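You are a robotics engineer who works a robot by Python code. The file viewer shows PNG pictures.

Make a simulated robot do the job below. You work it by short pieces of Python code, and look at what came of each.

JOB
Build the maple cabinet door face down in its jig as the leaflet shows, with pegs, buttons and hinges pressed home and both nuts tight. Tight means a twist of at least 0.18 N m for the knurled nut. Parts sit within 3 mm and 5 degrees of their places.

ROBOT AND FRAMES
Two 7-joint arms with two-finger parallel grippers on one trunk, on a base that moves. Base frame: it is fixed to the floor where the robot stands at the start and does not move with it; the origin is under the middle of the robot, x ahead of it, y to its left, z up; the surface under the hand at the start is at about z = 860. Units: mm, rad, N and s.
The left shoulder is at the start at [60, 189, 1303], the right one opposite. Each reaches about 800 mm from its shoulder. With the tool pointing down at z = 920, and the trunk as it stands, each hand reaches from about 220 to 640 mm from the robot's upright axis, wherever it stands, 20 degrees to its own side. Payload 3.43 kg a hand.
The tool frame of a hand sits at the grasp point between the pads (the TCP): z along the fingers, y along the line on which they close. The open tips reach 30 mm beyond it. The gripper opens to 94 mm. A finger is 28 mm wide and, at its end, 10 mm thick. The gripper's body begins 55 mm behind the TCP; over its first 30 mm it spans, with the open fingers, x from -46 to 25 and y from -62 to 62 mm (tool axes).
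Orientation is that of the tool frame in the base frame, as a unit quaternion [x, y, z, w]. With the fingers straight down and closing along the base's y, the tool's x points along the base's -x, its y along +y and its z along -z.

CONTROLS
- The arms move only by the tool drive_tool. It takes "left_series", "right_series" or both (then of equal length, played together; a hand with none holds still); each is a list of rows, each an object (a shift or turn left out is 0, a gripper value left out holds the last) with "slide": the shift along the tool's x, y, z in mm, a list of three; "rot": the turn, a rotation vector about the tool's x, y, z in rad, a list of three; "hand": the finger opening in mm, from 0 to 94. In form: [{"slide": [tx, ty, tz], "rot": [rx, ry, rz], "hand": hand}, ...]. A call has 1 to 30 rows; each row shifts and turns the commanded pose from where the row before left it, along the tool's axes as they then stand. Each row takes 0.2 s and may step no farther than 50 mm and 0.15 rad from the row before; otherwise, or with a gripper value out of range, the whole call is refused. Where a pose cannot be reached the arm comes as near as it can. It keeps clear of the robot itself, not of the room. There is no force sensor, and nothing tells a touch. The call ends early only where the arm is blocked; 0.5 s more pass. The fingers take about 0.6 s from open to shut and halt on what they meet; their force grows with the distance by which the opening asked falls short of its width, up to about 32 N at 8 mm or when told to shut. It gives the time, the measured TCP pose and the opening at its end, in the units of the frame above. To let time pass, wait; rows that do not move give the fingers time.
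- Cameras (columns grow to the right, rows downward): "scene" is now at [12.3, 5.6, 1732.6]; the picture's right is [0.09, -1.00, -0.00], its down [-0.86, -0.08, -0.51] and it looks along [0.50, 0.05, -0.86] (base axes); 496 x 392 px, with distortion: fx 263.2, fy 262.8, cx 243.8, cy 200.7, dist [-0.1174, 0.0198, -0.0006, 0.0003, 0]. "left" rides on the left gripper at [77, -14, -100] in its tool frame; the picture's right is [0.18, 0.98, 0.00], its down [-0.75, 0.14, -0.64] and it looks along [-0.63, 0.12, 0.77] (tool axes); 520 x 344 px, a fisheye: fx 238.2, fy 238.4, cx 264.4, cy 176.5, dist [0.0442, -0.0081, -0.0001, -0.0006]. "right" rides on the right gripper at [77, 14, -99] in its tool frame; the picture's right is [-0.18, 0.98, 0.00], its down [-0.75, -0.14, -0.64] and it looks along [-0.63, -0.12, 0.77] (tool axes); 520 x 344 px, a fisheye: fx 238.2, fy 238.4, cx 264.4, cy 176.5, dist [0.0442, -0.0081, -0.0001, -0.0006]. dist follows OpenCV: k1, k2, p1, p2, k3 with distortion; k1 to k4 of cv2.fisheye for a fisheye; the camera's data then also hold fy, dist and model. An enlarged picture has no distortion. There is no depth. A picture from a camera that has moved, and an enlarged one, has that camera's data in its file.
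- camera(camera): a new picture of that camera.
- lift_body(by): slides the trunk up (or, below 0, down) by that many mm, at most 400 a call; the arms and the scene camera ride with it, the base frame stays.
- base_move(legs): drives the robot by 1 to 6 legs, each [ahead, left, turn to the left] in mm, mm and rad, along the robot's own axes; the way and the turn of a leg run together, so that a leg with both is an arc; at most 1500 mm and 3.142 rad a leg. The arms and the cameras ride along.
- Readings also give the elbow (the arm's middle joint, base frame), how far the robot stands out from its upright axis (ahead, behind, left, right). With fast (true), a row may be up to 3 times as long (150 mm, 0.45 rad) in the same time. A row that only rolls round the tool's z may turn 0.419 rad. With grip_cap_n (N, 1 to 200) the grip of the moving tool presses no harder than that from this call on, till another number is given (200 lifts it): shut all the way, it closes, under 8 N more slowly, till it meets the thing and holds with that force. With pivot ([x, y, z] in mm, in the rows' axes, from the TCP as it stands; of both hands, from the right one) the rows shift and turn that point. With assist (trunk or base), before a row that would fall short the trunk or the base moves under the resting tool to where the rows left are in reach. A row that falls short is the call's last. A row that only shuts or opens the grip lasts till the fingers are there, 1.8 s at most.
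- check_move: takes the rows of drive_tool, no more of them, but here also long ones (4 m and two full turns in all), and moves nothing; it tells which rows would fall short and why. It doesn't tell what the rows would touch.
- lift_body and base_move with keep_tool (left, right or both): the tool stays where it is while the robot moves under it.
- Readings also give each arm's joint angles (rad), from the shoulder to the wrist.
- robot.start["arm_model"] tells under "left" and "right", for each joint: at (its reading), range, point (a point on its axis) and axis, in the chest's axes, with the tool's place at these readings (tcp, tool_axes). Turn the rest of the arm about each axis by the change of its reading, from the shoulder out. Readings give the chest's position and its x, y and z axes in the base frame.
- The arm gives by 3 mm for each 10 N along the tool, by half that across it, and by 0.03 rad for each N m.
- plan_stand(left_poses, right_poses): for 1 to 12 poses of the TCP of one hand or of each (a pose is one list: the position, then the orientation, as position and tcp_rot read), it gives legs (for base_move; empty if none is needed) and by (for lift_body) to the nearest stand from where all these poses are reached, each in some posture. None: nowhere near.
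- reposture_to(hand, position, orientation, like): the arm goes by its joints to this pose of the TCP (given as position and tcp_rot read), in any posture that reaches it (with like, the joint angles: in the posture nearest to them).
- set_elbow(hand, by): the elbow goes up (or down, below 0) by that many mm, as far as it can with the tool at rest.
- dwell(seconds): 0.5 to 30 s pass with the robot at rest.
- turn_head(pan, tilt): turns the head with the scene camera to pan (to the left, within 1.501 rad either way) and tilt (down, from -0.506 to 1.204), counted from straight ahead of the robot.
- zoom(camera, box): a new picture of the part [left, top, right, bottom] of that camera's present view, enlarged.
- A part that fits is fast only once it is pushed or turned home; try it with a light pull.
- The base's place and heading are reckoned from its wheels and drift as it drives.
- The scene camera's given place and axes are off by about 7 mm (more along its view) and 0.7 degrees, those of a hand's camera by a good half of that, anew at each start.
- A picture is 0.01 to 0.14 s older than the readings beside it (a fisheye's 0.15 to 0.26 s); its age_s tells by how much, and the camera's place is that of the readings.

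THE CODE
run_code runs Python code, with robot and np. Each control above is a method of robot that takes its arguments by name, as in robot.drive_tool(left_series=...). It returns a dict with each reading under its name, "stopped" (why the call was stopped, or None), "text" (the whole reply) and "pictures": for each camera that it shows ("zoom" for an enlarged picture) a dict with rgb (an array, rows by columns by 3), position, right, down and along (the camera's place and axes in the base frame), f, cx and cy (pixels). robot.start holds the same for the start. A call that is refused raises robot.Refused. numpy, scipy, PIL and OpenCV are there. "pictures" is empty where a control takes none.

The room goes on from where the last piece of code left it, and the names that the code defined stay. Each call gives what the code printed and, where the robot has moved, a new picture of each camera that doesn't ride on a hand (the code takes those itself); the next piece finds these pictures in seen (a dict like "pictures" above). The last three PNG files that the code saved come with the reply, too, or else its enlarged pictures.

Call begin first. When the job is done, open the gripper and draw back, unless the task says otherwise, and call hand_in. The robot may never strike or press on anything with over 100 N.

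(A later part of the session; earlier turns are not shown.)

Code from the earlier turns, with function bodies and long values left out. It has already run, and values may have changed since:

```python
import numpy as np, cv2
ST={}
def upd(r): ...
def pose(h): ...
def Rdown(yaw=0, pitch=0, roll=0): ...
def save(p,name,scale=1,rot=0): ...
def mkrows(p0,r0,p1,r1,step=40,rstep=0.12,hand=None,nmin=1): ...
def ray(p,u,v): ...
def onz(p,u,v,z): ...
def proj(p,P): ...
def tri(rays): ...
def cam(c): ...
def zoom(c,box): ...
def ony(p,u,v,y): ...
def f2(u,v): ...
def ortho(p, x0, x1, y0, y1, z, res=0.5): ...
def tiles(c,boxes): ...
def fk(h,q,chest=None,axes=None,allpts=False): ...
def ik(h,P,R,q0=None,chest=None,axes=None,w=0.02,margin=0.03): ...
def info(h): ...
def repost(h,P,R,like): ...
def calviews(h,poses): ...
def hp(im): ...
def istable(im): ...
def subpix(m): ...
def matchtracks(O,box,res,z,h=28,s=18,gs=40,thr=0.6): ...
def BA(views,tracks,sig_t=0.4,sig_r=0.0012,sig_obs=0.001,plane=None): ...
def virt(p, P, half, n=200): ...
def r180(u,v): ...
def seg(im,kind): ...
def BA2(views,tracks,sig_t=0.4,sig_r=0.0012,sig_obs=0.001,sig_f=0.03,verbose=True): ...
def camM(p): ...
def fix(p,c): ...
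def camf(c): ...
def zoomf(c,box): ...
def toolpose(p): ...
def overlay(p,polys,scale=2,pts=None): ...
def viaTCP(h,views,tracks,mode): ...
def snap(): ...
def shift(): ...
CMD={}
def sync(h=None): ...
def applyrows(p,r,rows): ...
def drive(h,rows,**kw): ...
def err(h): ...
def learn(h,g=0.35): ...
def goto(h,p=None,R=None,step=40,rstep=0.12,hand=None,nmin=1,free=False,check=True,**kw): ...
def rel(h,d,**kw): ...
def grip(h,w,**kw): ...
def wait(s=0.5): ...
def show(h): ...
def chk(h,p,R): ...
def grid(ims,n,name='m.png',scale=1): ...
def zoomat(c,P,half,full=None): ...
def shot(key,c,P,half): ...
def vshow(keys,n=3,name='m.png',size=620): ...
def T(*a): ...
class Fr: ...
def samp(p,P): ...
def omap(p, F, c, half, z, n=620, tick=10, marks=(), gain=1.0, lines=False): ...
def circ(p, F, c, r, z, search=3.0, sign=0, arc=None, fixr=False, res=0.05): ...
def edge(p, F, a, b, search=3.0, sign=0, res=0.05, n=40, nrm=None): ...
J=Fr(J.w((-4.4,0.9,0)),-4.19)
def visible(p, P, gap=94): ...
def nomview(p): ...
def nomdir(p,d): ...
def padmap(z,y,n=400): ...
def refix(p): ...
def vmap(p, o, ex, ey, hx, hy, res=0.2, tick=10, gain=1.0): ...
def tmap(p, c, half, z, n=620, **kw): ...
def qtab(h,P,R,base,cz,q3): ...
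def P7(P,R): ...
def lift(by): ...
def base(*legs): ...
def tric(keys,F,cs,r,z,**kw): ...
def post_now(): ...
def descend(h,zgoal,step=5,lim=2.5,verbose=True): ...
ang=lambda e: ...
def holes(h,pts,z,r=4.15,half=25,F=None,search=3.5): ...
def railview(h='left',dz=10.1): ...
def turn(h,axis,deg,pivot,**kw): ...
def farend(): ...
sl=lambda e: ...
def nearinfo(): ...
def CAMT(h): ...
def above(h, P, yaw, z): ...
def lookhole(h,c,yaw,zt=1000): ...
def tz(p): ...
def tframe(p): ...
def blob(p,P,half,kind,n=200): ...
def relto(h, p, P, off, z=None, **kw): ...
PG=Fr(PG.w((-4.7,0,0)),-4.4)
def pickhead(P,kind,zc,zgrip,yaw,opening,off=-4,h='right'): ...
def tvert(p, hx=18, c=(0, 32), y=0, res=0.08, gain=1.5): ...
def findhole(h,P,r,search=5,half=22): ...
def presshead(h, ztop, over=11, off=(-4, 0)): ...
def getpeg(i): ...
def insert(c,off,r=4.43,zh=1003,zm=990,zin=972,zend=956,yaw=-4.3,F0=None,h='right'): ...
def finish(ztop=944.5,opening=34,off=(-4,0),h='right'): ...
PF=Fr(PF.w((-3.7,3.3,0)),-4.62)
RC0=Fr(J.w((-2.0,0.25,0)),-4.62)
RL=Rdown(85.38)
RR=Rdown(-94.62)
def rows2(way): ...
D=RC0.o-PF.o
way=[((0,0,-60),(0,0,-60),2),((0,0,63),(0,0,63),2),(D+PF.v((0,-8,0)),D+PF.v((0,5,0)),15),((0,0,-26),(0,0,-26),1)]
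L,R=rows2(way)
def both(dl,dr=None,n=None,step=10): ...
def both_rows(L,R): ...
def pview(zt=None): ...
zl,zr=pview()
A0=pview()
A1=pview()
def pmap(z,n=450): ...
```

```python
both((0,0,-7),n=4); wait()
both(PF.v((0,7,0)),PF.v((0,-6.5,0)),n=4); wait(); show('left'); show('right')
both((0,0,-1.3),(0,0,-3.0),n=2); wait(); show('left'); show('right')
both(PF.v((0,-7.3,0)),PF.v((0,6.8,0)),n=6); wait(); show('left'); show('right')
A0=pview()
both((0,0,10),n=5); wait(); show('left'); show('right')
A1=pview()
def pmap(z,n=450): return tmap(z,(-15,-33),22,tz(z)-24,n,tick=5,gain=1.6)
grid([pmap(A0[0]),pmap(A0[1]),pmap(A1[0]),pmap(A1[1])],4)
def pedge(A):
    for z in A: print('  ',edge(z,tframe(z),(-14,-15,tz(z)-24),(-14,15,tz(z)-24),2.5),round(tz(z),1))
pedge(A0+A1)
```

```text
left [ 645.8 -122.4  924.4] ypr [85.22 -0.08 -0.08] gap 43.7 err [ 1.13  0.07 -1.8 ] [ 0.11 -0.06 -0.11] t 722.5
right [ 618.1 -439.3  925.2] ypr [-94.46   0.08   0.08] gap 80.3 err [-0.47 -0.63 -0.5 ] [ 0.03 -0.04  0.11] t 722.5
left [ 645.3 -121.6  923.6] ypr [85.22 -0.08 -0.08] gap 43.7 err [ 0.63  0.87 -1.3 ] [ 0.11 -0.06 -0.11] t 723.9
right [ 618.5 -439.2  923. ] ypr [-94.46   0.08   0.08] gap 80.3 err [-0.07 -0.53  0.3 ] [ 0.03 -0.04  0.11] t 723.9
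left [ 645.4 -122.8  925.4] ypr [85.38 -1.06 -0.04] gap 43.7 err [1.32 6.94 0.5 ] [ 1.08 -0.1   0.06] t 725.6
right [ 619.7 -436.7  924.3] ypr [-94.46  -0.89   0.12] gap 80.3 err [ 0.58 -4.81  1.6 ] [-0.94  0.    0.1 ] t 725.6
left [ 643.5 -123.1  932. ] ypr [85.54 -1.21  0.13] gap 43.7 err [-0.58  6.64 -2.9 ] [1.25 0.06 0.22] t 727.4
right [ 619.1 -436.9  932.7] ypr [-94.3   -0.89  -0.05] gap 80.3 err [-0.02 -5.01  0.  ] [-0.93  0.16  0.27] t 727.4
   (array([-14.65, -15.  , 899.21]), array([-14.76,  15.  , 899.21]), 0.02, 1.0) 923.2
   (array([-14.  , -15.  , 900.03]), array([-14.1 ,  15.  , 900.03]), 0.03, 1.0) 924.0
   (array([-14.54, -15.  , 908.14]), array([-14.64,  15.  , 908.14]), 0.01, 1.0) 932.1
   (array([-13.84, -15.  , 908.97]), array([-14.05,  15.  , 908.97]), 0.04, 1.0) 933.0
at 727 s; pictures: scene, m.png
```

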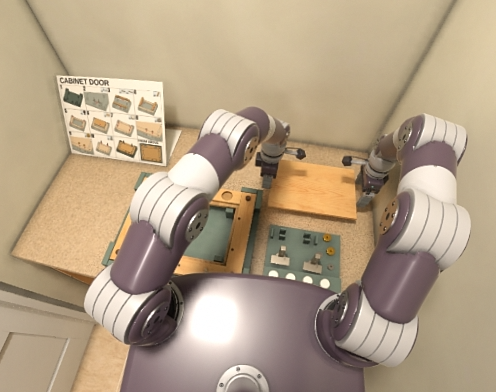

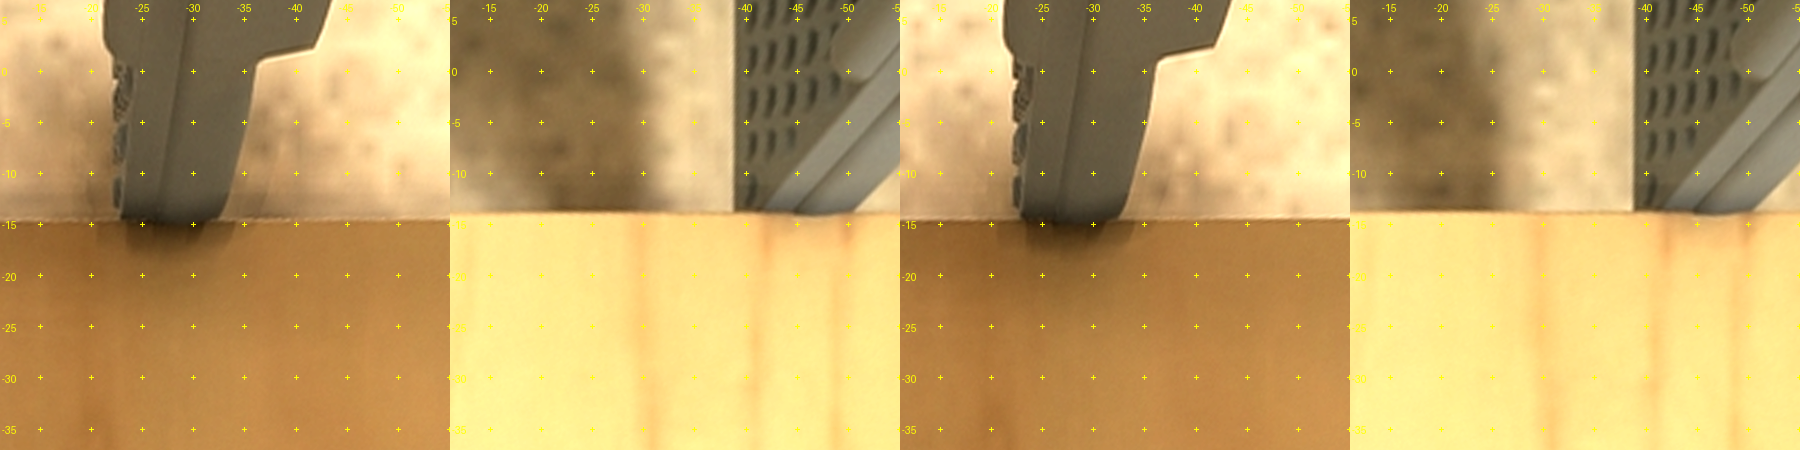

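```python
both((0,0,25),n=6); wait(); show('left'); show('right'); pedge(pview())
both(PF.v((0,6,32)),n=7); wait(); show('left'); show('right'); A2=pview(); pedge(A2); info('left'); info('right')
sz=zoomf('scene',[230,140,400,240]); grid([cv2.resize(sz['rgb'],None,fx=1.6,fy=1.6)],1)
```

```text
left [ 644.9 -123.6  957. ] ypr [85.38 -0.97  0.04] gap 43.7 err [ 0.82  6.14 -2.9 ] [ 1.   -0.01  0.06] t 729.4
right [ 618.8 -436.8  959.1] ypr [-94.46  -0.81   0.03] gap 80.3 err [-0.32 -4.91  1.4 ] [-0.85  0.08  0.1 ] t 729.4
   (array([-14.58, -15.  , 932.97]), array([-14.67,  15.  , 932.97]), 0.01, 1.0) 957.0
   (array([-13.81, -15.  , 933.94]), array([-14.07,  15.  , 933.94]), 0.03, 1.0) 957.9
left [ 644.9 -116.3  989.7] ypr [85.38 -1.21  0.13] gap 43.7 err [ 0.33  7.46 -2.2 ] [1.25 0.06 0.06] t 731.7
right [ 618.1 -431.3  990.3] ypr [-94.62  -0.89   0.12] gap 80.3 err [-1.5  -5.39  0.6 ] [-0.94  0.   -0.06] t 731.7
   (array([-14.59, -15.  , 966.63]), array([-14.66,  15.  , 966.63]), 0.01, 1.0) 990.6
   (array([-13.89, -15.  , 965.75]), array([-13.88,  15.  , 965.75]), 0.03, 1.0) 989.7
   q [-0.431, 0.925, 0.295, 1.056, -0.023, 0.871, 1.929] elbow [431.9, -27.6, 1346.0] chest [115.9, -98.7, 1227.0] out [584.0, 232.0, 274.0, 384.0]
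   q [0.318, 0.698, 0.466, 1.271, -0.021, 0.7, 1.358] elbow [424.7, -366.6, 1380.6] chest [115.9, -98.7, 1227.0] out [584.0, 232.0, 274.0, 384.0]
at 732 s; pictures: scene, m.png
```

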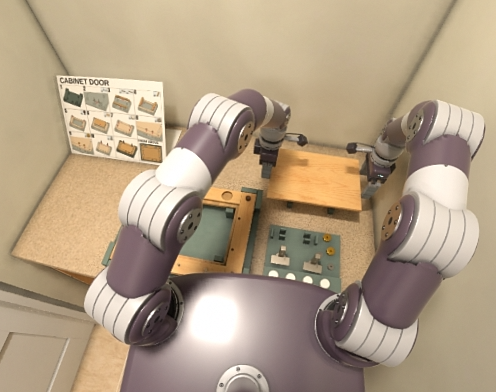

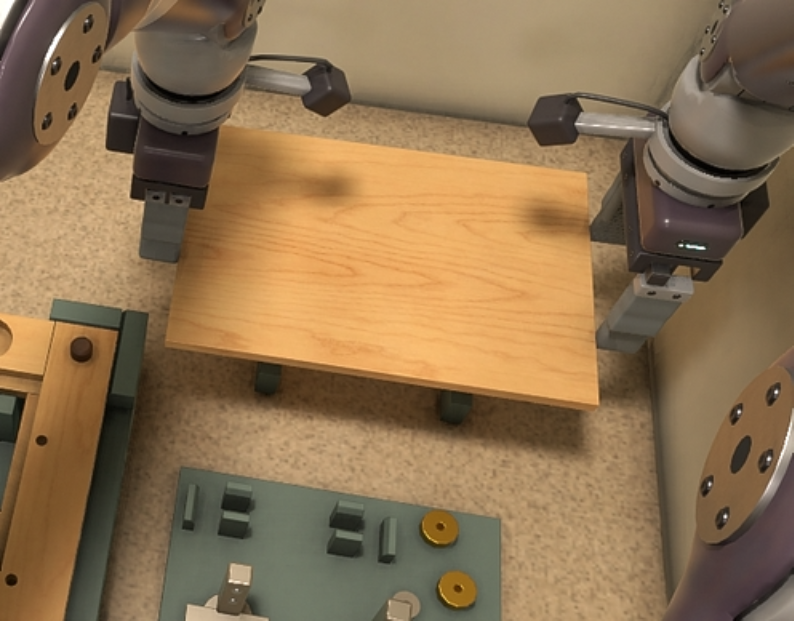

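```python
Drem=D-PF.v((0,6,0))
def carry(d,n):
    w=np.ones(n); w[0]=w[-1]=0.4; w[1]=w[-2]=0.8; w/=w.sum()
    L,R=rows2([(d*k,d*k,1) for k in w]); out=both_rows(L,R); wait()
    sq=PF.R.inv().apply(err('left')[0]-err('right')[0])[1]
    A=pview(); es=[edge(z,tframe(z),(-14,-15,tz(z)-24),(-14,15,tz(z)-24),2.5) for z in A]
    print('squeeze',round(sq,1),'edges',[None if e is None else round((e[0][0]+e[1][0])/2,2) for e in es],'z',pose('left')[0][2],pose('right')[0][2],'q5,q6',ST['left_joint angles'][4:6],ST['right_joint angles'][4:6],'chest',ST['chest position'][2],'errs',err('left'),err('right'))
    return (not out['stopped']) and sq>7 and sq<16
for i in range(3):
    if not carry(Drem/4+np.array([0,0,3 if i==0 else 0]),13): break
```

```text
squeeze 10.8 edges [np.float64(-14.47), np.float64(-13.79)] z 993.0 993.2 q5,q6 [-0.033, 0.635] [-0.033, 0.539] chest 1227.3 errs (array([ 0.65,  6.59, -1.9 ]), array([ 1.24, -0.1 ,  0.06])) (array([-0.79, -4.16,  0.5 ]), array([-1.01,  0.25, -0.06]))
squeeze 10.7 edges [np.float64(-14.35), np.float64(-13.73)] z 993.8 993.7 q5,q6 [-0.037, 0.464] [-0.037, 0.433] chest 1226.7 errs (array([-0.44,  7.93, -1.1 ]), array([ 0.91, -0.25, -0.03])) (array([-1.87, -2.73,  1.  ]), array([-0.93,  0.33, -0.22]))
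squeeze 11.7 edges [np.float64(-14.56), np.float64(-13.61)] z 995.2 991.3 q5,q6 [-0.042, 0.372] [-0.035, 0.398] chest 1227.3 errs (array([0.07, 7.66, 0.3 ]), array([ 0.98, -0.5 , -0.51])) (array([-1.96, -3.9 , -1.4 ]), array([-1.24,  0.66, -0.7 ]))
at 742 s; pictures: scene, 1643_zoom.png, 1647_zoom.png, 1649_zoom.png
```

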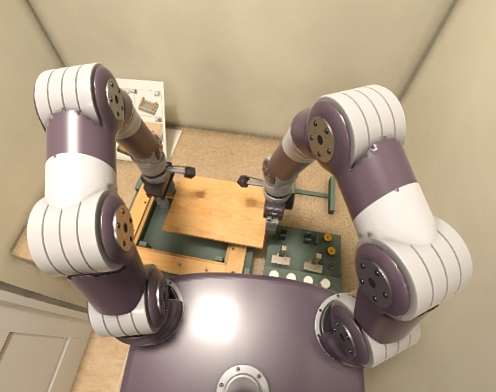

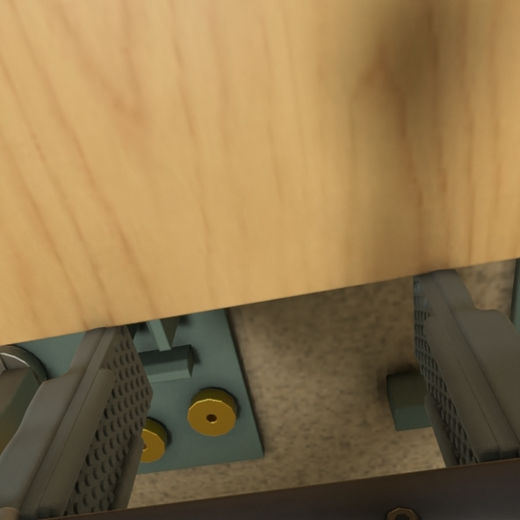

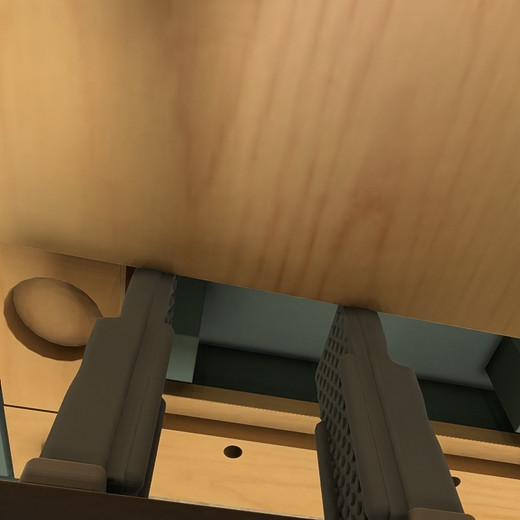

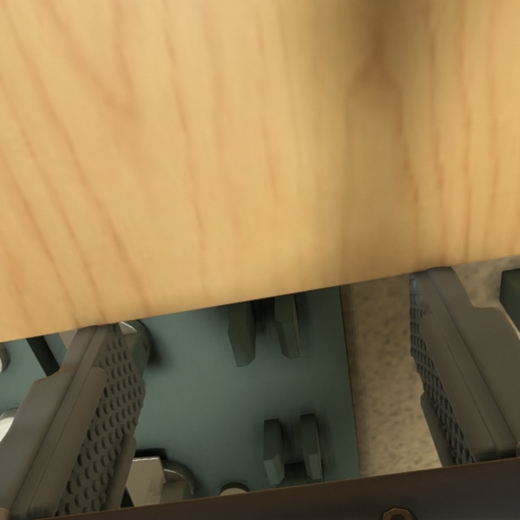

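```python
carry(Drem/4,13)
both((0,0,-20),n=5); wait(); show('left'); show('right'); info('left'); info('right')
def corners(n=450):
    ims=[];res={}
    for h,sy in (('left',1),('right',-1)):
        f=camf(h); zt=tz(f)-(25.7 if h=='left' else 24.7)
        for sx in (1,-1):
            z=zoomat(h,RC0.w((sx*99,sy*144,938)),32,f); res[h,sx]=(z,zt)
            ims.append(omap(z,RC0,(sx*99,sy*144),20,zt,n,tick=5))
    for (h,sx),(z,zt) in res.items(): ims.append(omap(z,RC0,(sx*99,(1 if h=='left' else -1)*144),20,933.5,n,tick=5))
    grid(ims,4); return res
res=corners()
```

```text
squeeze 10.5 edges [np.float64(-14.48), np.float64(-13.64)] z 995.3 992.3 q5,q6 [-0.026, 0.346] [-0.019, 0.438] chest 1225.9 errs (array([-0.11,  6.99,  0.4 ]), array([ 0.97, -0.66, -0.27])) (array([-2.25, -3.37, -0.4 ]), array([-1.16,  0.58, -0.22]))
left [451.5 269.3 973.7] ypr [84.9  -0.83 -0.45] gap 43.7 err [-1.01  7.19 -1.2 ] [ 0.82 -0.49 -0.43] t 747.4
right [423.6 -44.  971.6] ypr [-95.1   -1.24  -0.51] gap 80.3 err [-3.95 -3.97 -1.1 ] [-1.24  0.66 -0.54] t 747.4
   q [0.548, 0.358, 0.679, 1.787, -0.03, 0.3, 0.955] elbow [349.2, 204.0, 1424.2] chest [114.6, -95.5, 1225.9] out [394.0, 232.0, 411.0, 280.0]
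   q [-0.764, 0.403, 0.686, 1.681, -0.021, 0.391, 2.45] elbow [330.7, -130.9, 1415.9] chest [114.6, -95.5, 1225.9] out [394.0, 232.0, 411.0, 280.0]
at 747 s; pictures: scene, m.png
```

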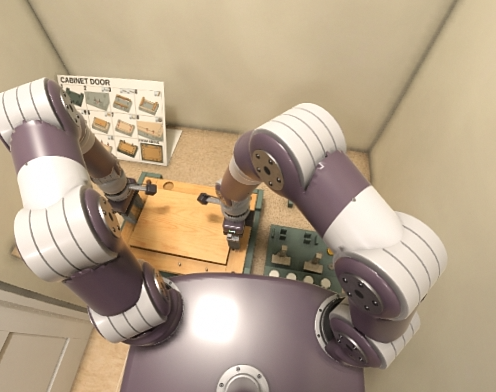

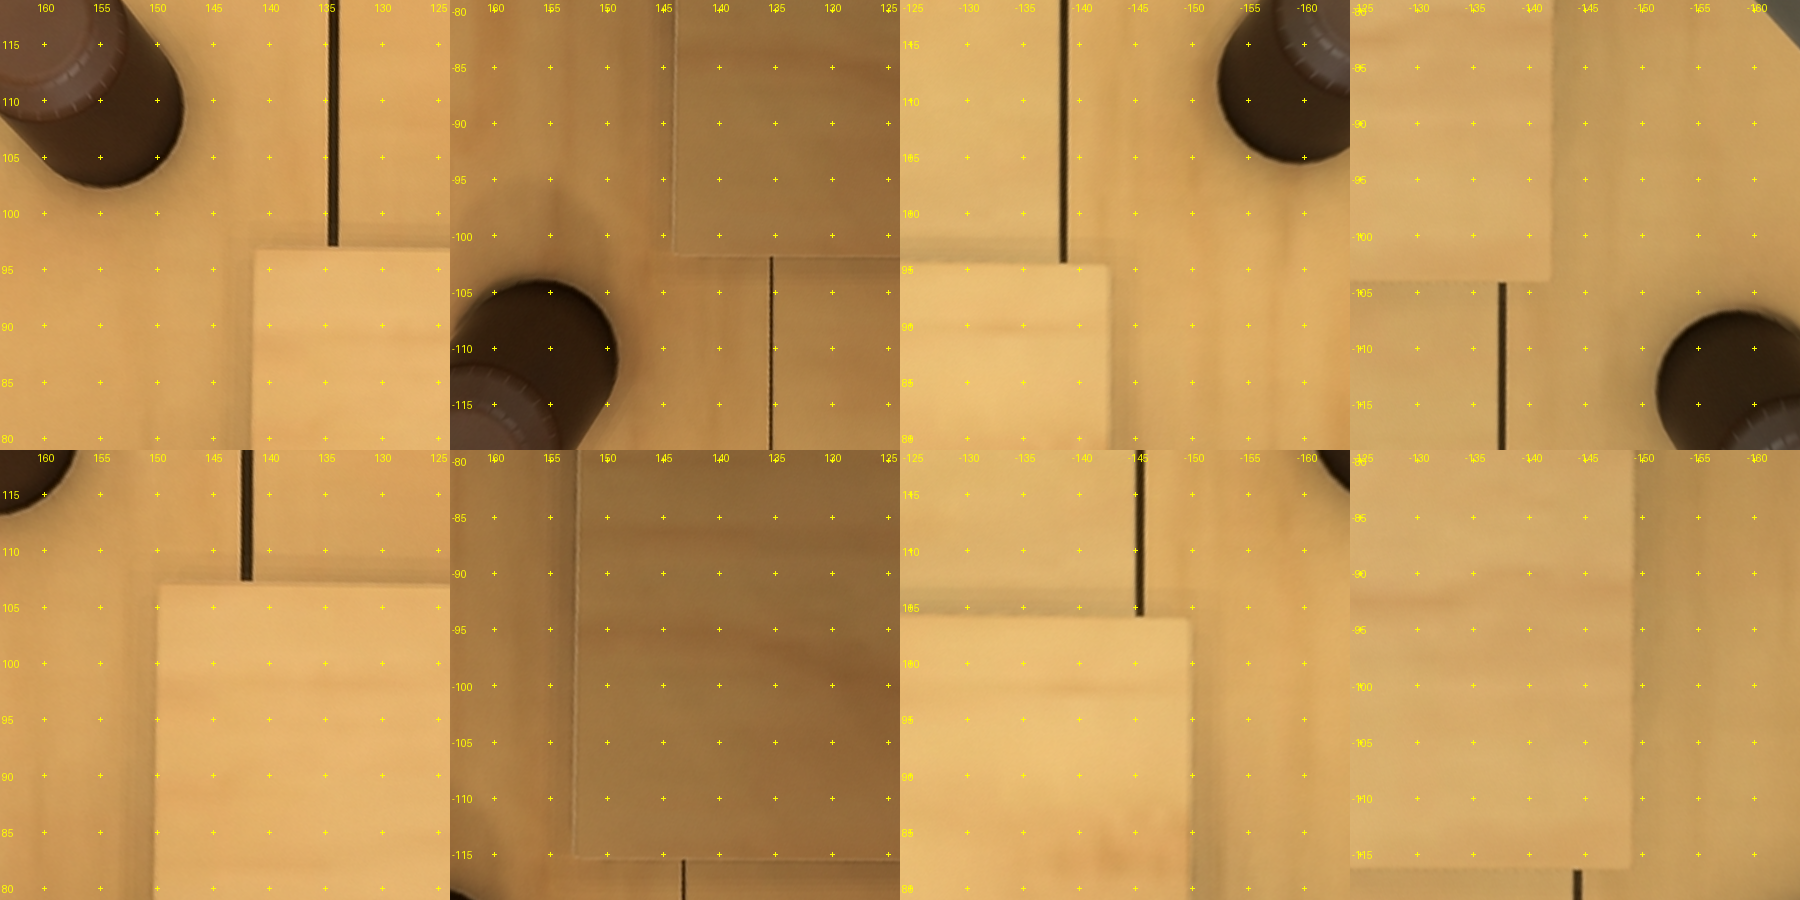

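```python
def panelerr(verbose=True):
    out={};ims=[]
    for h,sy in (('left',1),('right',-1)):
        f=camf(h); zt=tz(f)-(25.7 if h=='left' else 24.7)
        for sx in (1,-1):
            z=zoomat(h,RC0.w((sx*108,sy*154,938)),36,f)
            o=RC0.l(z['position']); c=np.array([sx*122,sy*166.]); a=np.degrees(np.arctan2(o[1]-c[1],o[0]-c[0]))
            g=circ(z,RC0,c,8,933.5,search=5,sign=1,arc=(a-75,a+75),fixr=True); g=circ(z,RC0,g[:2],8,933.5,search=1.5,sign=1,arc=(a-75,a+75),fixr=True)
            ex=edge(z,RC0,(sx*99-2,sy*120,zt),(sx*99-2,sy*132,zt),6,n=10); ey=edge(z,RC0,(sx*80,sy*143,zt),(sx*92,sy*143,zt),3.5,n=10)
            pc=np.array([ex[1][0],ey[1][1]]); rc=g[:2]-np.array([sx,sy])*22.5
            out[h,sx]=(pc,rc); ims.append(omap(z,RC0,(sx*99,sy*144),15,zt,400,tick=5,marks=[(pc[0],pc[1],0.5),(rc[0],rc[1],1.0)]))
            if verbose: print(h,sx,'panel',pc,'recess',rc,'gap',(rc-pc)*[sx,sy],'fit',g[4].round(2),ex[3],ey[3])
    dl=np.mean([out['left',s][1]-out['left',s][0] for s in (1,-1)],0); dr=np.mean([out['right',s][1]-out['right',s][0] for s in (1,-1)],0)
    print('move left end x',round(dl[0],2),'right end x',round(dr[0],2),'y',round((dl[1]+dr[1])/2,2)); grid(ims,4)
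    return dl,dr
dl,dr=panelerr()
```

```text
left 1 panel [ 96.82 141.41] recess [ 98.66 142.4 ] gap [1.84 0.99] fit 1.0 1.0 1.0
left -1 panel [-101.84  144.2 ] recess [-103.2   143.95] gap [ 1.36 -0.25] fit 1.0 1.0 1.0
right 1 panel [  95.51 -142.57] recess [  99.46 -145.97] gap [3.95 3.39] fit 1.0 1.0 1.0
right -1 panel [-103.96 -141.87] recess [-104.58 -144.78] gap [0.62 2.92] fit 1.0 1.0 1.0
move left end x 0.24 right end x 1.66 y -1.39
at 747 s; pictures: m.png
```

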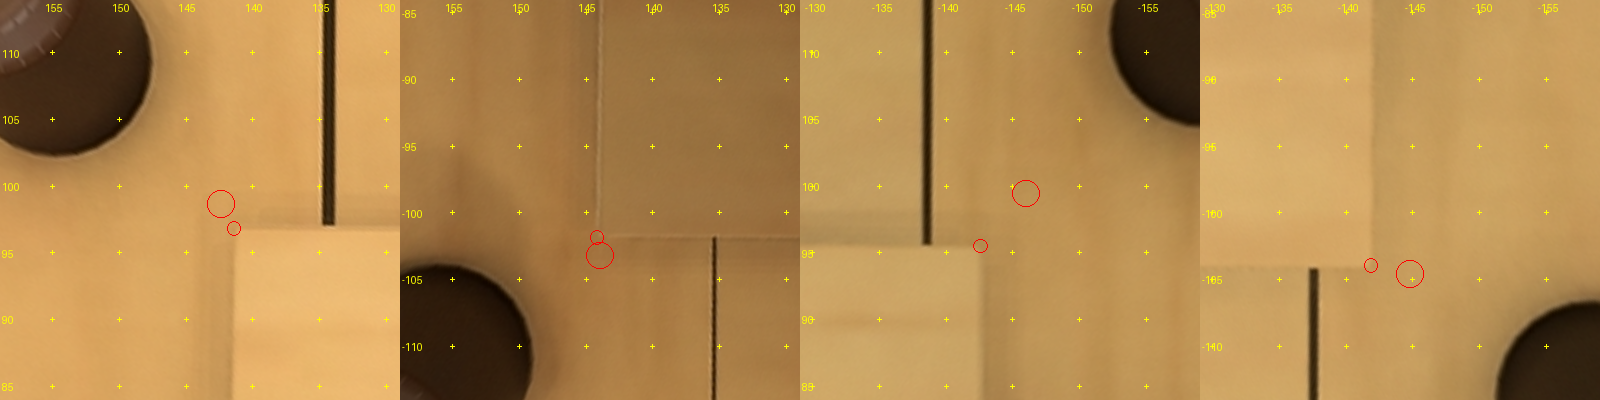

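```python
both(RC0.v((0.4,-1.2,-3)),RC0.v((1.9,-1.2,-2)),n=3); wait(); show('left'); show('right')
dl,dr=panelerr()
```

```text
left [453.2 268.5 971.1] ypr [85.06 -0.91 -0.37] gap 43.7 err [ 0.39  7.62 -0.8 ] [ 0.9  -0.41 -0.27] t 748.8
right [425.8 -45.4 969.9] ypr [-94.94  -1.07  -0.36] gap 80.3 err [-3.54 -4.02 -0.8 ] [-1.08  0.5  -0.38] t 748.8
left 1 panel [ 99.36 140.92] recess [ 99.6  143.11] gap [0.25 2.19] fit 1.0 1.0 1.0
left -1 panel [-99.44 142.85] recess [-101.95  143.84] gap [2.5  0.98] fit 1.0 1.0 1.0
right 1 panel [  98.35 -144.63] recess [ 100.35 -146.08] gap [2.   1.45] fit 1.0 1.0 1.0
right -1 panel [-100.97 -144.55] recess [-102.14 -145.55] gap [1.17 1.  ] fit 0.97 1.0 1.0
move left end x -1.13 right end x 0.41 y 0.18
at 749 s; pictures: scene, m.png
```

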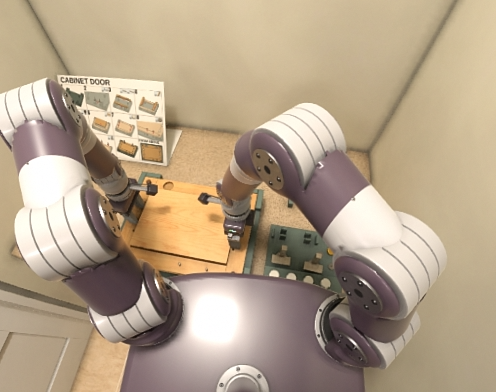

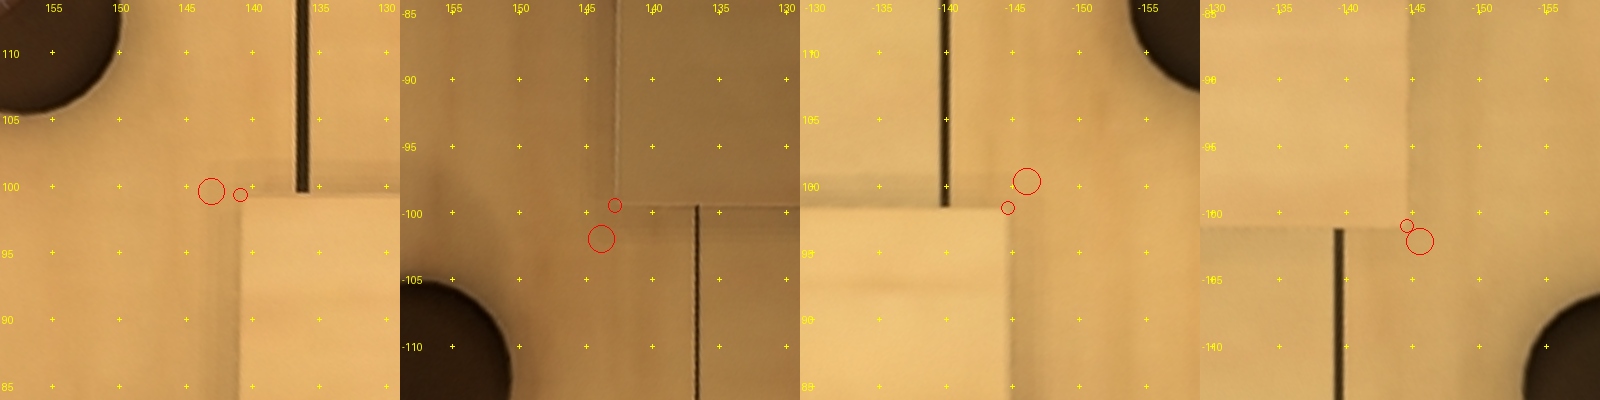

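```python
both(RC0.v((-1.0,0,-1.5)),RC0.v((0.1,0,-1)),n=2); wait(); show('left'); show('right')
dl,dr=panelerr()
if max(abs(dl[0]),abs(dr[0]),abs(dl[1]+dr[1])/2)<0.8:
    for i in range(3):
        both((0,0,-2),n=2); wait(); show('left'); show('right')
    pedge(pview()); dl,dr=panelerr()
```

```text
left [452.7 268.8 970.6] ypr [85.22 -0.98 -0.28] gap 43.7 err [0.88 7.84 0.2 ] [ 0.99 -0.34 -0.1 ] t 749.8
right [426.3 -45.3 968.6] ypr [-94.78  -1.07  -0.36] gap 80.3 err [-3.14 -3.91 -1.1 ] [-1.08  0.5  -0.22] t 749.8
left 1 panel [ 99.03 141.28] recess [ 99.55 142.8 ] gap [0.52 1.52] fit 1.0 1.0 1.0
left -1 panel [-99.79 142.81] recess [-102.03  143.93] gap [2.25 1.11] fit 1.0 1.0 1.0
right 1 panel [  98.25 -143.72] recess [  99.29 -145.79] gap [1.04 2.07] fit 1.0 1.0 1.0
right -1 panel [-101.18 -144.23] recess [-103.44 -145.17] gap [2.26 0.94] fit 1.0 1.0 1.0
move left end x -0.86 right end x -0.61 y -0.09
at 750 s; pictures: scene, m.png
```

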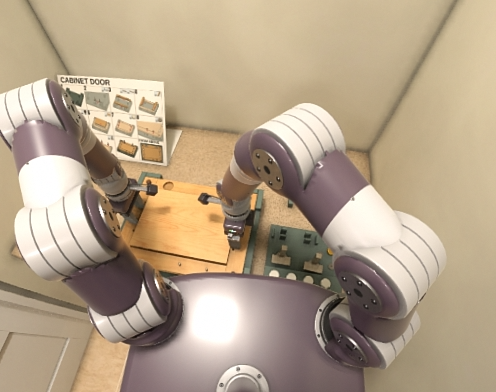

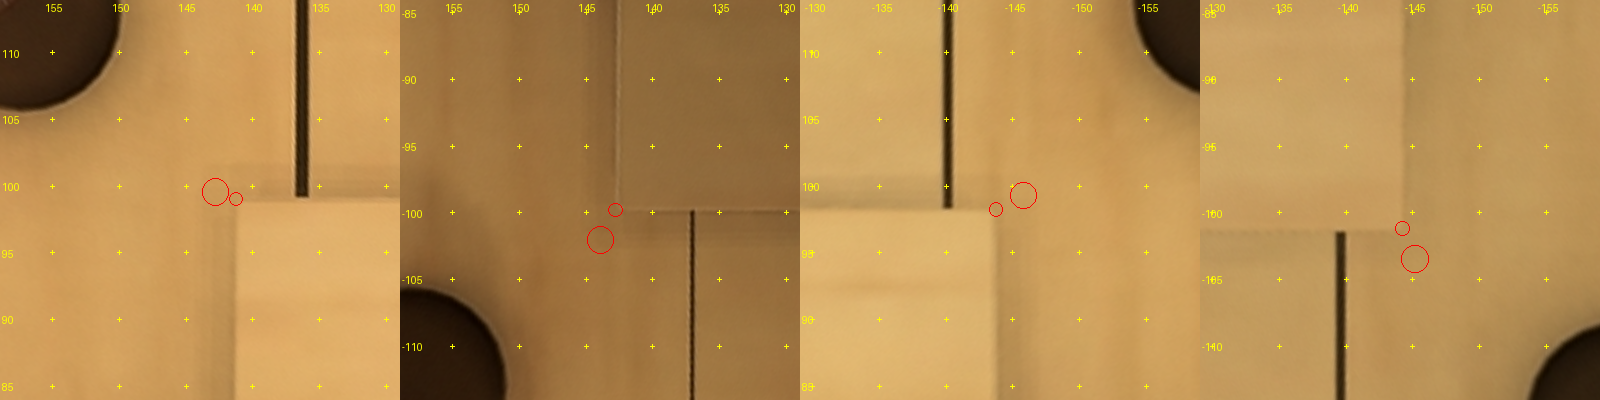

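```python
both(RC0.v((-1.3,0,-1)),RC0.v((-0.9,0,-0.5)),n=2); wait(); dl,dr=panelerr()
for i in range(3):
    both((0,0,-2),n=2); wait(); show('left'); show('right')
pedge(pview()); dl,dr=panelerr()
```

```text
left 1 panel [ 97.43 141.27] recess [ 99.72 143.1 ] gap [2.29 1.83] fit 1.0 1.0 1.0
left -1 panel [-101.35  142.26] recess [-101.88  143.95] gap [0.53 1.69] fit 1.0 1.0 1.0
right 1 panel [  98.51 -143.44] recess [ 100.31 -144.84] gap [1.8  1.41] fit 1.0 1.0 1.0
right -1 panel [-100.72 -144.13] recess [-101.07 -144.07] gap [ 0.35 -0.06] fit 0.95 1.0 1.0
move left end x 0.88 right end x 0.72 y 0.54
left [451.2 268.9 967.5] ypr [85.22 -0.99 -0.45] gap 43.7 err [0.68 7.83 0.1 ] [ 0.98 -0.5  -0.1 ] t 752.3
right [425.3 -44.5 967.5] ypr [-94.78  -1.07  -0.36] gap 80.3 err [-3.25 -3.18  0.3 ] [-1.08  0.5  -0.22] t 752.3
left [451.  266.9 966. ] ypr [85.22 -1.07 -0.36] gap 43.7 err [0.48 5.83 0.6 ] [ 1.07 -0.42 -0.1 ] t 753.6
right [425.3 -45.1 964.7] ypr [-94.78  -1.23  -0.35] gap 80.3 err [-3.25 -3.78 -0.5 ] [-1.24  0.5  -0.22] t 753.6
left [451.1 268.9 964.9] ypr [85.22 -1.07 -0.36] gap 43.7 err [0.58 7.83 1.5 ] [ 1.07 -0.42 -0.1 ] t 754.6
right [425.2 -45.1 964.3] ypr [-94.62  -1.14  -0.12] gap 80.3 err [-3.35 -3.78  1.1 ] [-1.17  0.26 -0.06] t 754.6
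   (array([-14.56, -15.  , 939.59]), array([-14.55,  15.  , 939.59]), 0.0, 1.0) 963.6
   (array([-13.59, -15.  , 939.99]), array([-13.67,  15.  , 939.99]), 0.01, 1.0) 964.0
left 1 panel [ 96.16 141.42] recess [ 97.83 142.39] gap [1.66 0.97] fit 1.0 1.0 1.0
left -1 panel [-102.47  142.11] recess [-102.46  143.49] gap [-0.01  1.38] fit 1.0 1.0 1.0
right 1 panel [  96.79 -144.27] recess [  98.99 -145.99] gap [2.2  1.72] fit 1.0 1.0 1.0
right -1 panel [-102.35 -144.51] recess [-103.4 -145. ] gap [1.04 0.49] fit 1.0 1.0 1.0
move left end x 0.84 right end x 0.58 y 0.03
at 755 s; pictures: scene, m.png
```

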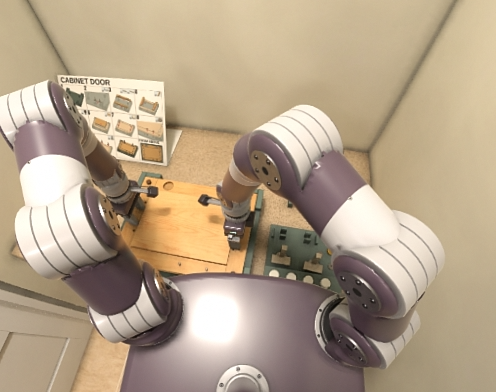

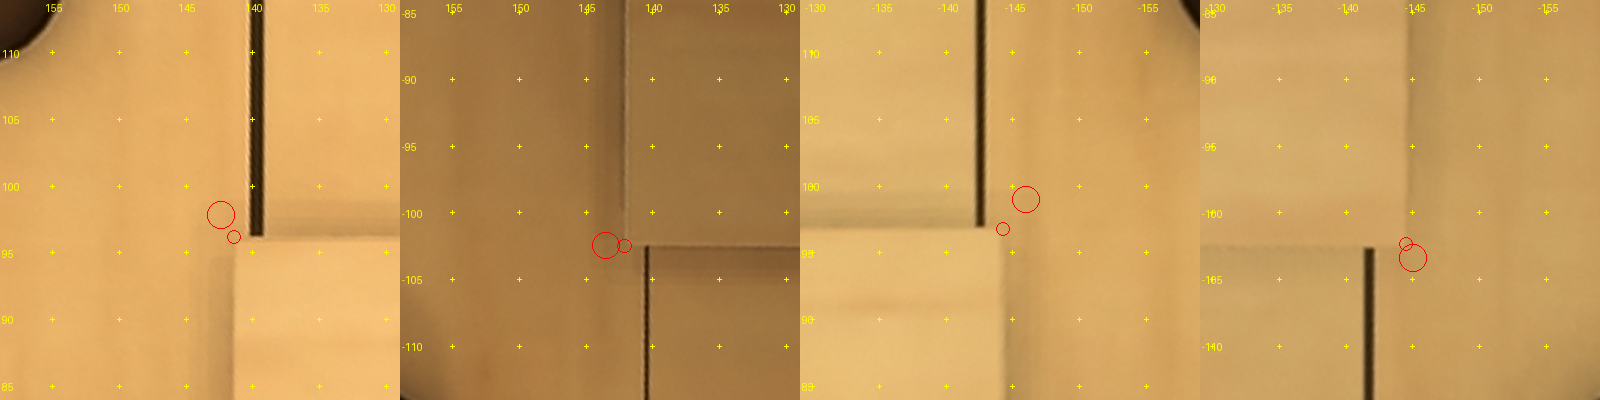

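```python
both(RC0.v((0.4,0,1.5)),RC0.v((0.4,0,1.2)),n=2)
both(RC0.v((0,4.5,0)),RC0.v((0,-3.5,0)),n=6)
both(RC0.v((0,4,0)),RC0.v((0,-4,0)),n=14); wait(); show('left'); show('right')
both((0,0,60),n=4); wait()
ims=[]
for h,sy in (('left',1),('right',-1)):
    f=camf(h)
    for sx in (1,-1):
        z=zoomat(h,RC0.w((sx*99,sy*144,933)),32,f); ims.append(omap(z,RC0,(sx*99,sy*144),20,933.5,400,tick=5))
grid(ims,4)
```

```text
left [450.9 271.5 964.7] ypr [85.38  0.24 -0.09] gap 43.6 err [-0.7   1.99 -0.2 ] [-0.22 -0.04  0.06] t 761.2
right [426.5 -48.9 967.8] ypr [-94.46   0.01   0.16] gap 80.1 err [-1.84 -0.07  3.4 ] [-0.05 -0.11  0.11] t 761.2
at 763 s; pictures: scene, m.png
```

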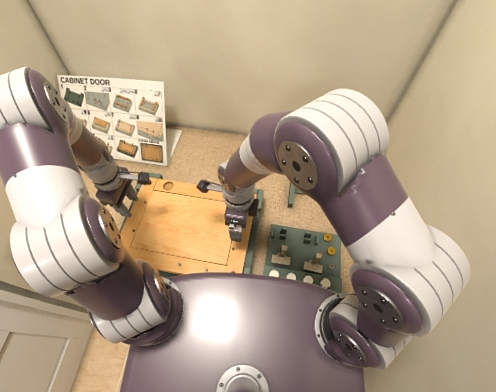

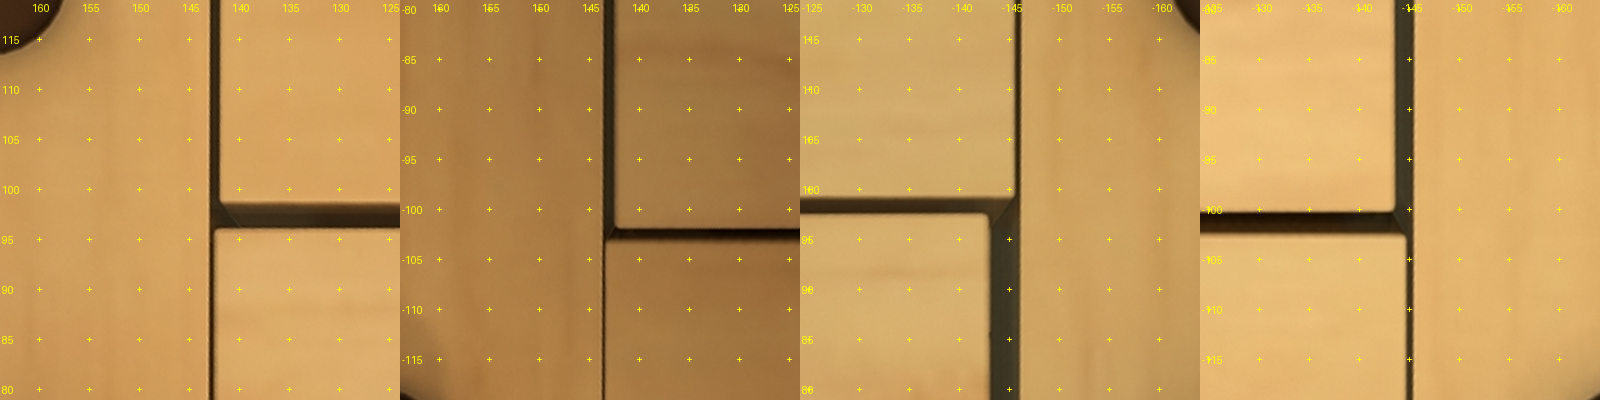

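```python
goto('left',[430,230,1110],Rdown(0),hand=94,free=True); goto('right',[430,-200,1110],Rdown(-4),free=True)
base((-112,345,-0.010)); lift(-45); show('left'); show('right')
goto('left',[350,500,1070],Rdown(0),free=True)
BG=Fr(PG.w((50,0,0)),-4.4)
def getbutton(i):
    goto('right',np.r_[CMD['right'][0][:2],max(1015,CMD['right'][0][2])],free=True)
    goto('right',BG.w((4,-50*i,1015)),Rdown(-4.3),hand=44,free=True)
    Q=pickhead(BG.w((0,-50*i,0)),'b',886.5,912.8,-4.3,44)
    z0=zoomat('right',Q,28); Q,ar=blob(z0,Q,24,'b'); off=tframe(z0).l(Q)[:2]; print('button at',off,ar)
    grip('right',0); wait(); show('right'); z1=zoomat('right',Q,28)
    rel('right',(0,0,24),step=6); goto('right',np.r_[CMD['right'][0][:2],1015],step=30); wait(); show('right')
    t,R=pose('right'); z2=zoomat('right',t+R.apply([4,0,35]),28)
    return off,[tmap(z,(-4,0),24,tz(z)-31.6,450,tick=5) for z in (z0,z1,z2)]
goto('right',BG.w((4,-50,1030)),Rdown(-4.3),hand=94,free=True); wait(); z=zoomat('right',BG.w((0,-50,886)),90)
for i in range(3): print(i,BG.l(blob(z,BG.w((0,-50*i,886.5)),24,'b')[0]))
grid([omap(z,BG,(10,-50),85,891)],1)
```

```text
base [0.4, 244.3, -0.012] None
chest [0.3, 246.8, 1188.4] None
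left [ 319.5  569.8 1063.2] ypr [-0.69 -0.23  0.12] gap 94.1 err [0. 0. 0.] [0. 0. 0.] t 774.6
right [ 314.2  137.4 1066.6] ypr [-4.81 -0.12 -0.11] gap 80.1 err [0. 0. 0.] [0. 0. 0.] t 774.6
0 [ -0.33  -2.42 886.5 ]
1 [ -0.5  -52.76 886.5 ]
2 [  -0.83 -102.96  886.5 ]
at 779 s; pictures: scene, m.png
```

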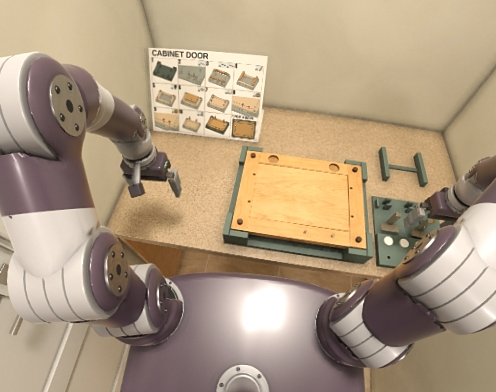

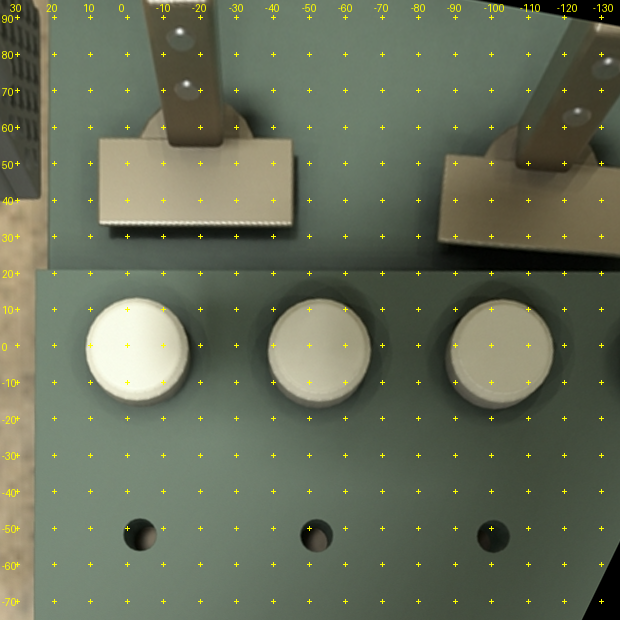

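```python
BG=Fr(BG.w((-0.35,-2.5,0)),-4.5)
def getbutton(i):
    goto('right',np.r_[CMD['right'][0][:2],max(1015,CMD['right'][0][2])],free=True)
    goto('right',BG.w((4,-50*i,1015)),Rdown(-4.3),hand=37,free=True)
    Q=pickhead(BG.w((0,-50*i,0)),'b',886.5,913.2,-4.3,37)
    z0=zoomat('right',Q,28); Q,ar=blob(z0,Q,24,'b'); off=tframe(z0).l(Q)[:2]; print('button at',off,ar)
    grip('right',0); wait(); show('right'); z1=zoomat('right',Q,28)
    rel('right',(0,0,24),step=6); goto('right',np.r_[CMD['right'][0][:2],1015],step=30); wait(); show('right')
    t,R=pose('right'); z2=zoomat('right',t+R.apply([4,0,35]),28)
    return off,[tmap(z,(-4,0),24,tz(z)-31.6,450,tick=5) for z in (z0,z1,z2)]
# check the detector first, with the fingers near the button
goto('right',BG.w((4,0,990)),Rdown(-4.3),hand=37,free=True); goto('right',BG.w((4,0,941)),step=20); wait()
z=zoomat('right',BG.w((0,0,886.5)),28); print(blob(z,BG.w((0,0,886.5)),22,'b'))
F=tframe(z); o=circ(z,F,(-4,0),14,889.5,search=3,sign=-1,arc=(-60,60),fixr=True); print(o)
grid([tmap(z,(-4,0),24,889.5,450,tick=5,marks=[(o[0],o[1],14)])],1)
```

```text
(array([ 326.29, -160.44,  886.5 ]), np.float64(661.2891999999999))
[-2.96 -0.33 14.    0.01  1.  ]
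at 781 s; pictures: scene, m.png
```

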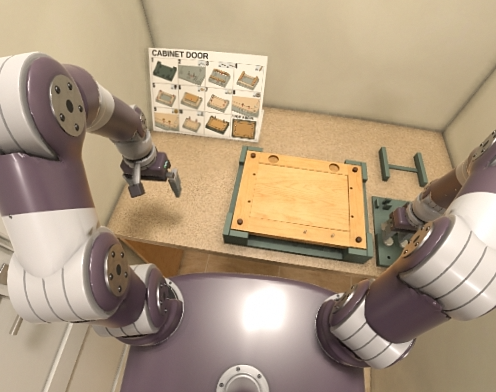

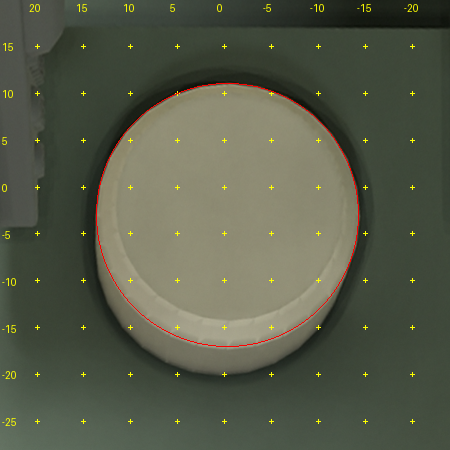

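```python
def seebutton(P):
    z=zoomat('right',P,28); F=tframe(z); o=circ(z,F,F.l(P)[:2],14,889.5,search=3.5,sign=-1,arc=(-60,60),fixr=True)
    assert o is not None and o[4]>0.7,o
    return z,F.w((o[0],o[1],889.5)),o
def getbutton(i):
    P=BG.w((0,-50*i,889.5))
    if np.linalg.norm(CMD['right'][0][:2]-P[:2])>15:
        goto('right',np.r_[CMD['right'][0][:2],max(1015,CMD['right'][0][2])],free=True)
        goto('right',BG.w((4,-50*i,1015)),Rdown(-4.3),hand=37,free=True)
        goto('right',BG.w((4,-50*i,941)),step=20,free=True); wait()
    z,P,o=seebutton(P); relto('right',z,P,(-4,0),927,step=7); wait()
    z,P,o=seebutton(P); relto('right',z,P,(-4,0),913.2,step=7); wait(); show('right')
    z0,P,o=seebutton(P); print('button at',o)
    grip('right',0); wait(); show('right'); z1=zoomat('right',P,28); o1=circ(z1,tframe(z1),(o[0],0),14,889.5,search=2,sign=-1,arc=(-25,45),fixr=True); print('gripped',o1,tz(z1))
    rel('right',(0,0,24),step=6); goto('right',np.r_[CMD['right'][0][:2],1015],step=30); wait(); show('right')
    t,R=pose('right'); z2=zoomat('right',t+R.apply([4,0,35]),28)
    return (o[0],0.1),[tmap(z,(-4,0),24,tz(z)-31,450,tick=5) for z in (z0,z1,z2)]
off,ims=getbutton(0)
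# side view of the shank with the left camera
goto('right',J.w((-50,100,1015)),free=True); wait()
goto('left',J.w((-40,330,950)),Rdown(-4),free=True); wait()
t,R=pose('right'); P=t+R.apply([4,0,35]); zl=zoomat('left',P,30)
ims.append(vmap(zl,t+R.apply([0,0,30]),R.apply([1,0,0]),R.apply([0,0,-1]),27,27,0.12,5,1.3)); grid(ims,4)
```

```text
right [ 329.5 -161.8  912.7] ypr [-4.24  0.11 -0.12] gap 37.6 err [-0.67  1.55 -0.5 ] [-0.07  0.08  0.04] t 784.3
button at [-4.18  0.26 14.    0.01  1.  ]
right [ 329.4 -161.8  912.7] ypr [-4.24  0.11 -0.12] gap 26.5 err [-0.77  1.55 -0.5 ] [-0.07  0.08  0.04] t 785.4
gripped [-3.99  0.01 14.    0.    1.  ] 911.9624470850706
right [ 329.8 -161.  1014.3] ypr [-4.24  0.11 -0.12] gap 26.5 err [-0.37  2.35 -0.7 ] [-0.07  0.08  0.04] t 788.0
Traceback (most recent call last):
  File "code115", line 23, in <module>
    t,R=pose('right'); P=t+R.apply([4,0,35]); zl=zoomat('left',P,30)
                                                 ~~~~~~^^^^^^^^^^^^^
Refused: -14.065135449484103 is not a number from 0 to 520
at 794 s; pictures: scene, 1761_zoom.png, 1765_zoom.png, 1771_zoom.png
```

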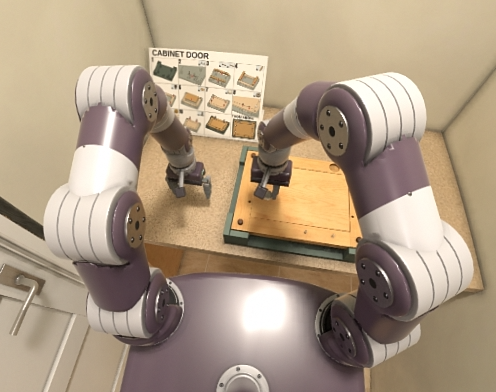

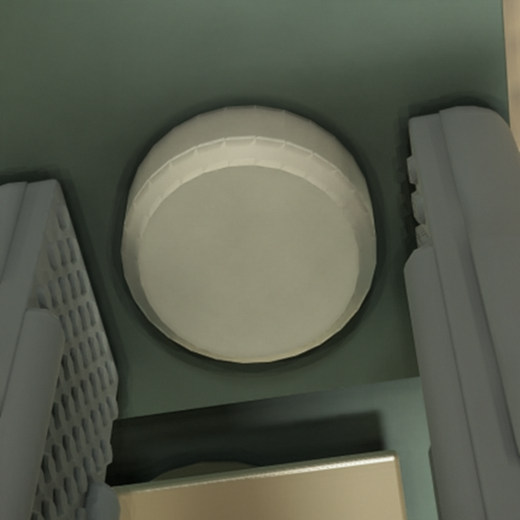

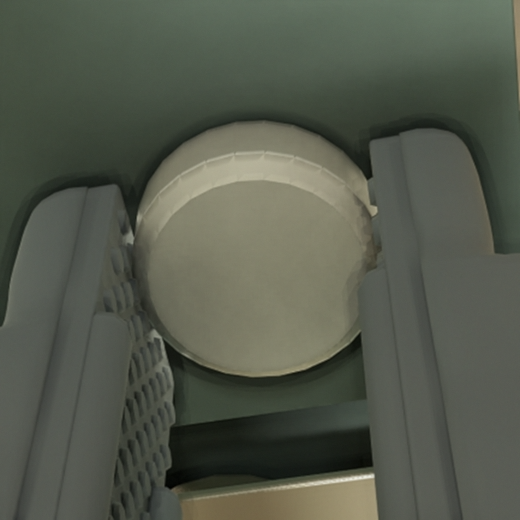

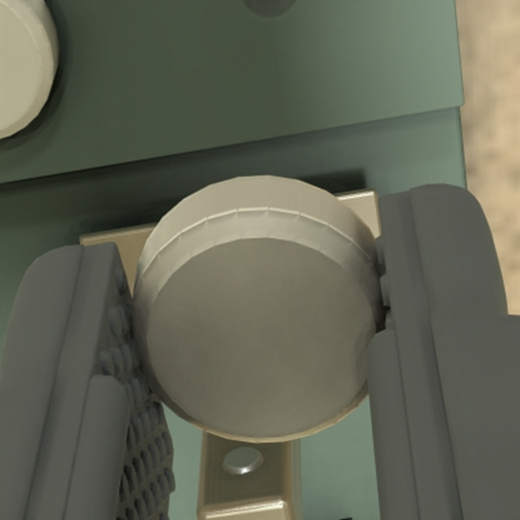

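```python
goto('left',J.w((-20,350,1030)),Rdown(-25),free=True)
goto('right',J.w((-50,110,1030)),Rdown(-74),free=True); wait()
t,R=pose('right'); P=t+R.apply([4,0,35]); f=camf('left'); print(proj(f,P),visible(f,P))
zl=zoomat('left',P,32,f); d=P-zl['position']; d[2]=0; d/=np.linalg.norm(d)
grid([vmap(zl,t+R.apply([4,0,30]),np.cross(d,[0,0,1]),(0,0,1),27,27,0.1,5,1.3),np.rot90(f['rgb'],2)],2)
```

```text
[[ 27.64 155.28]] True
at 798 s; pictures: scene, m.png
```

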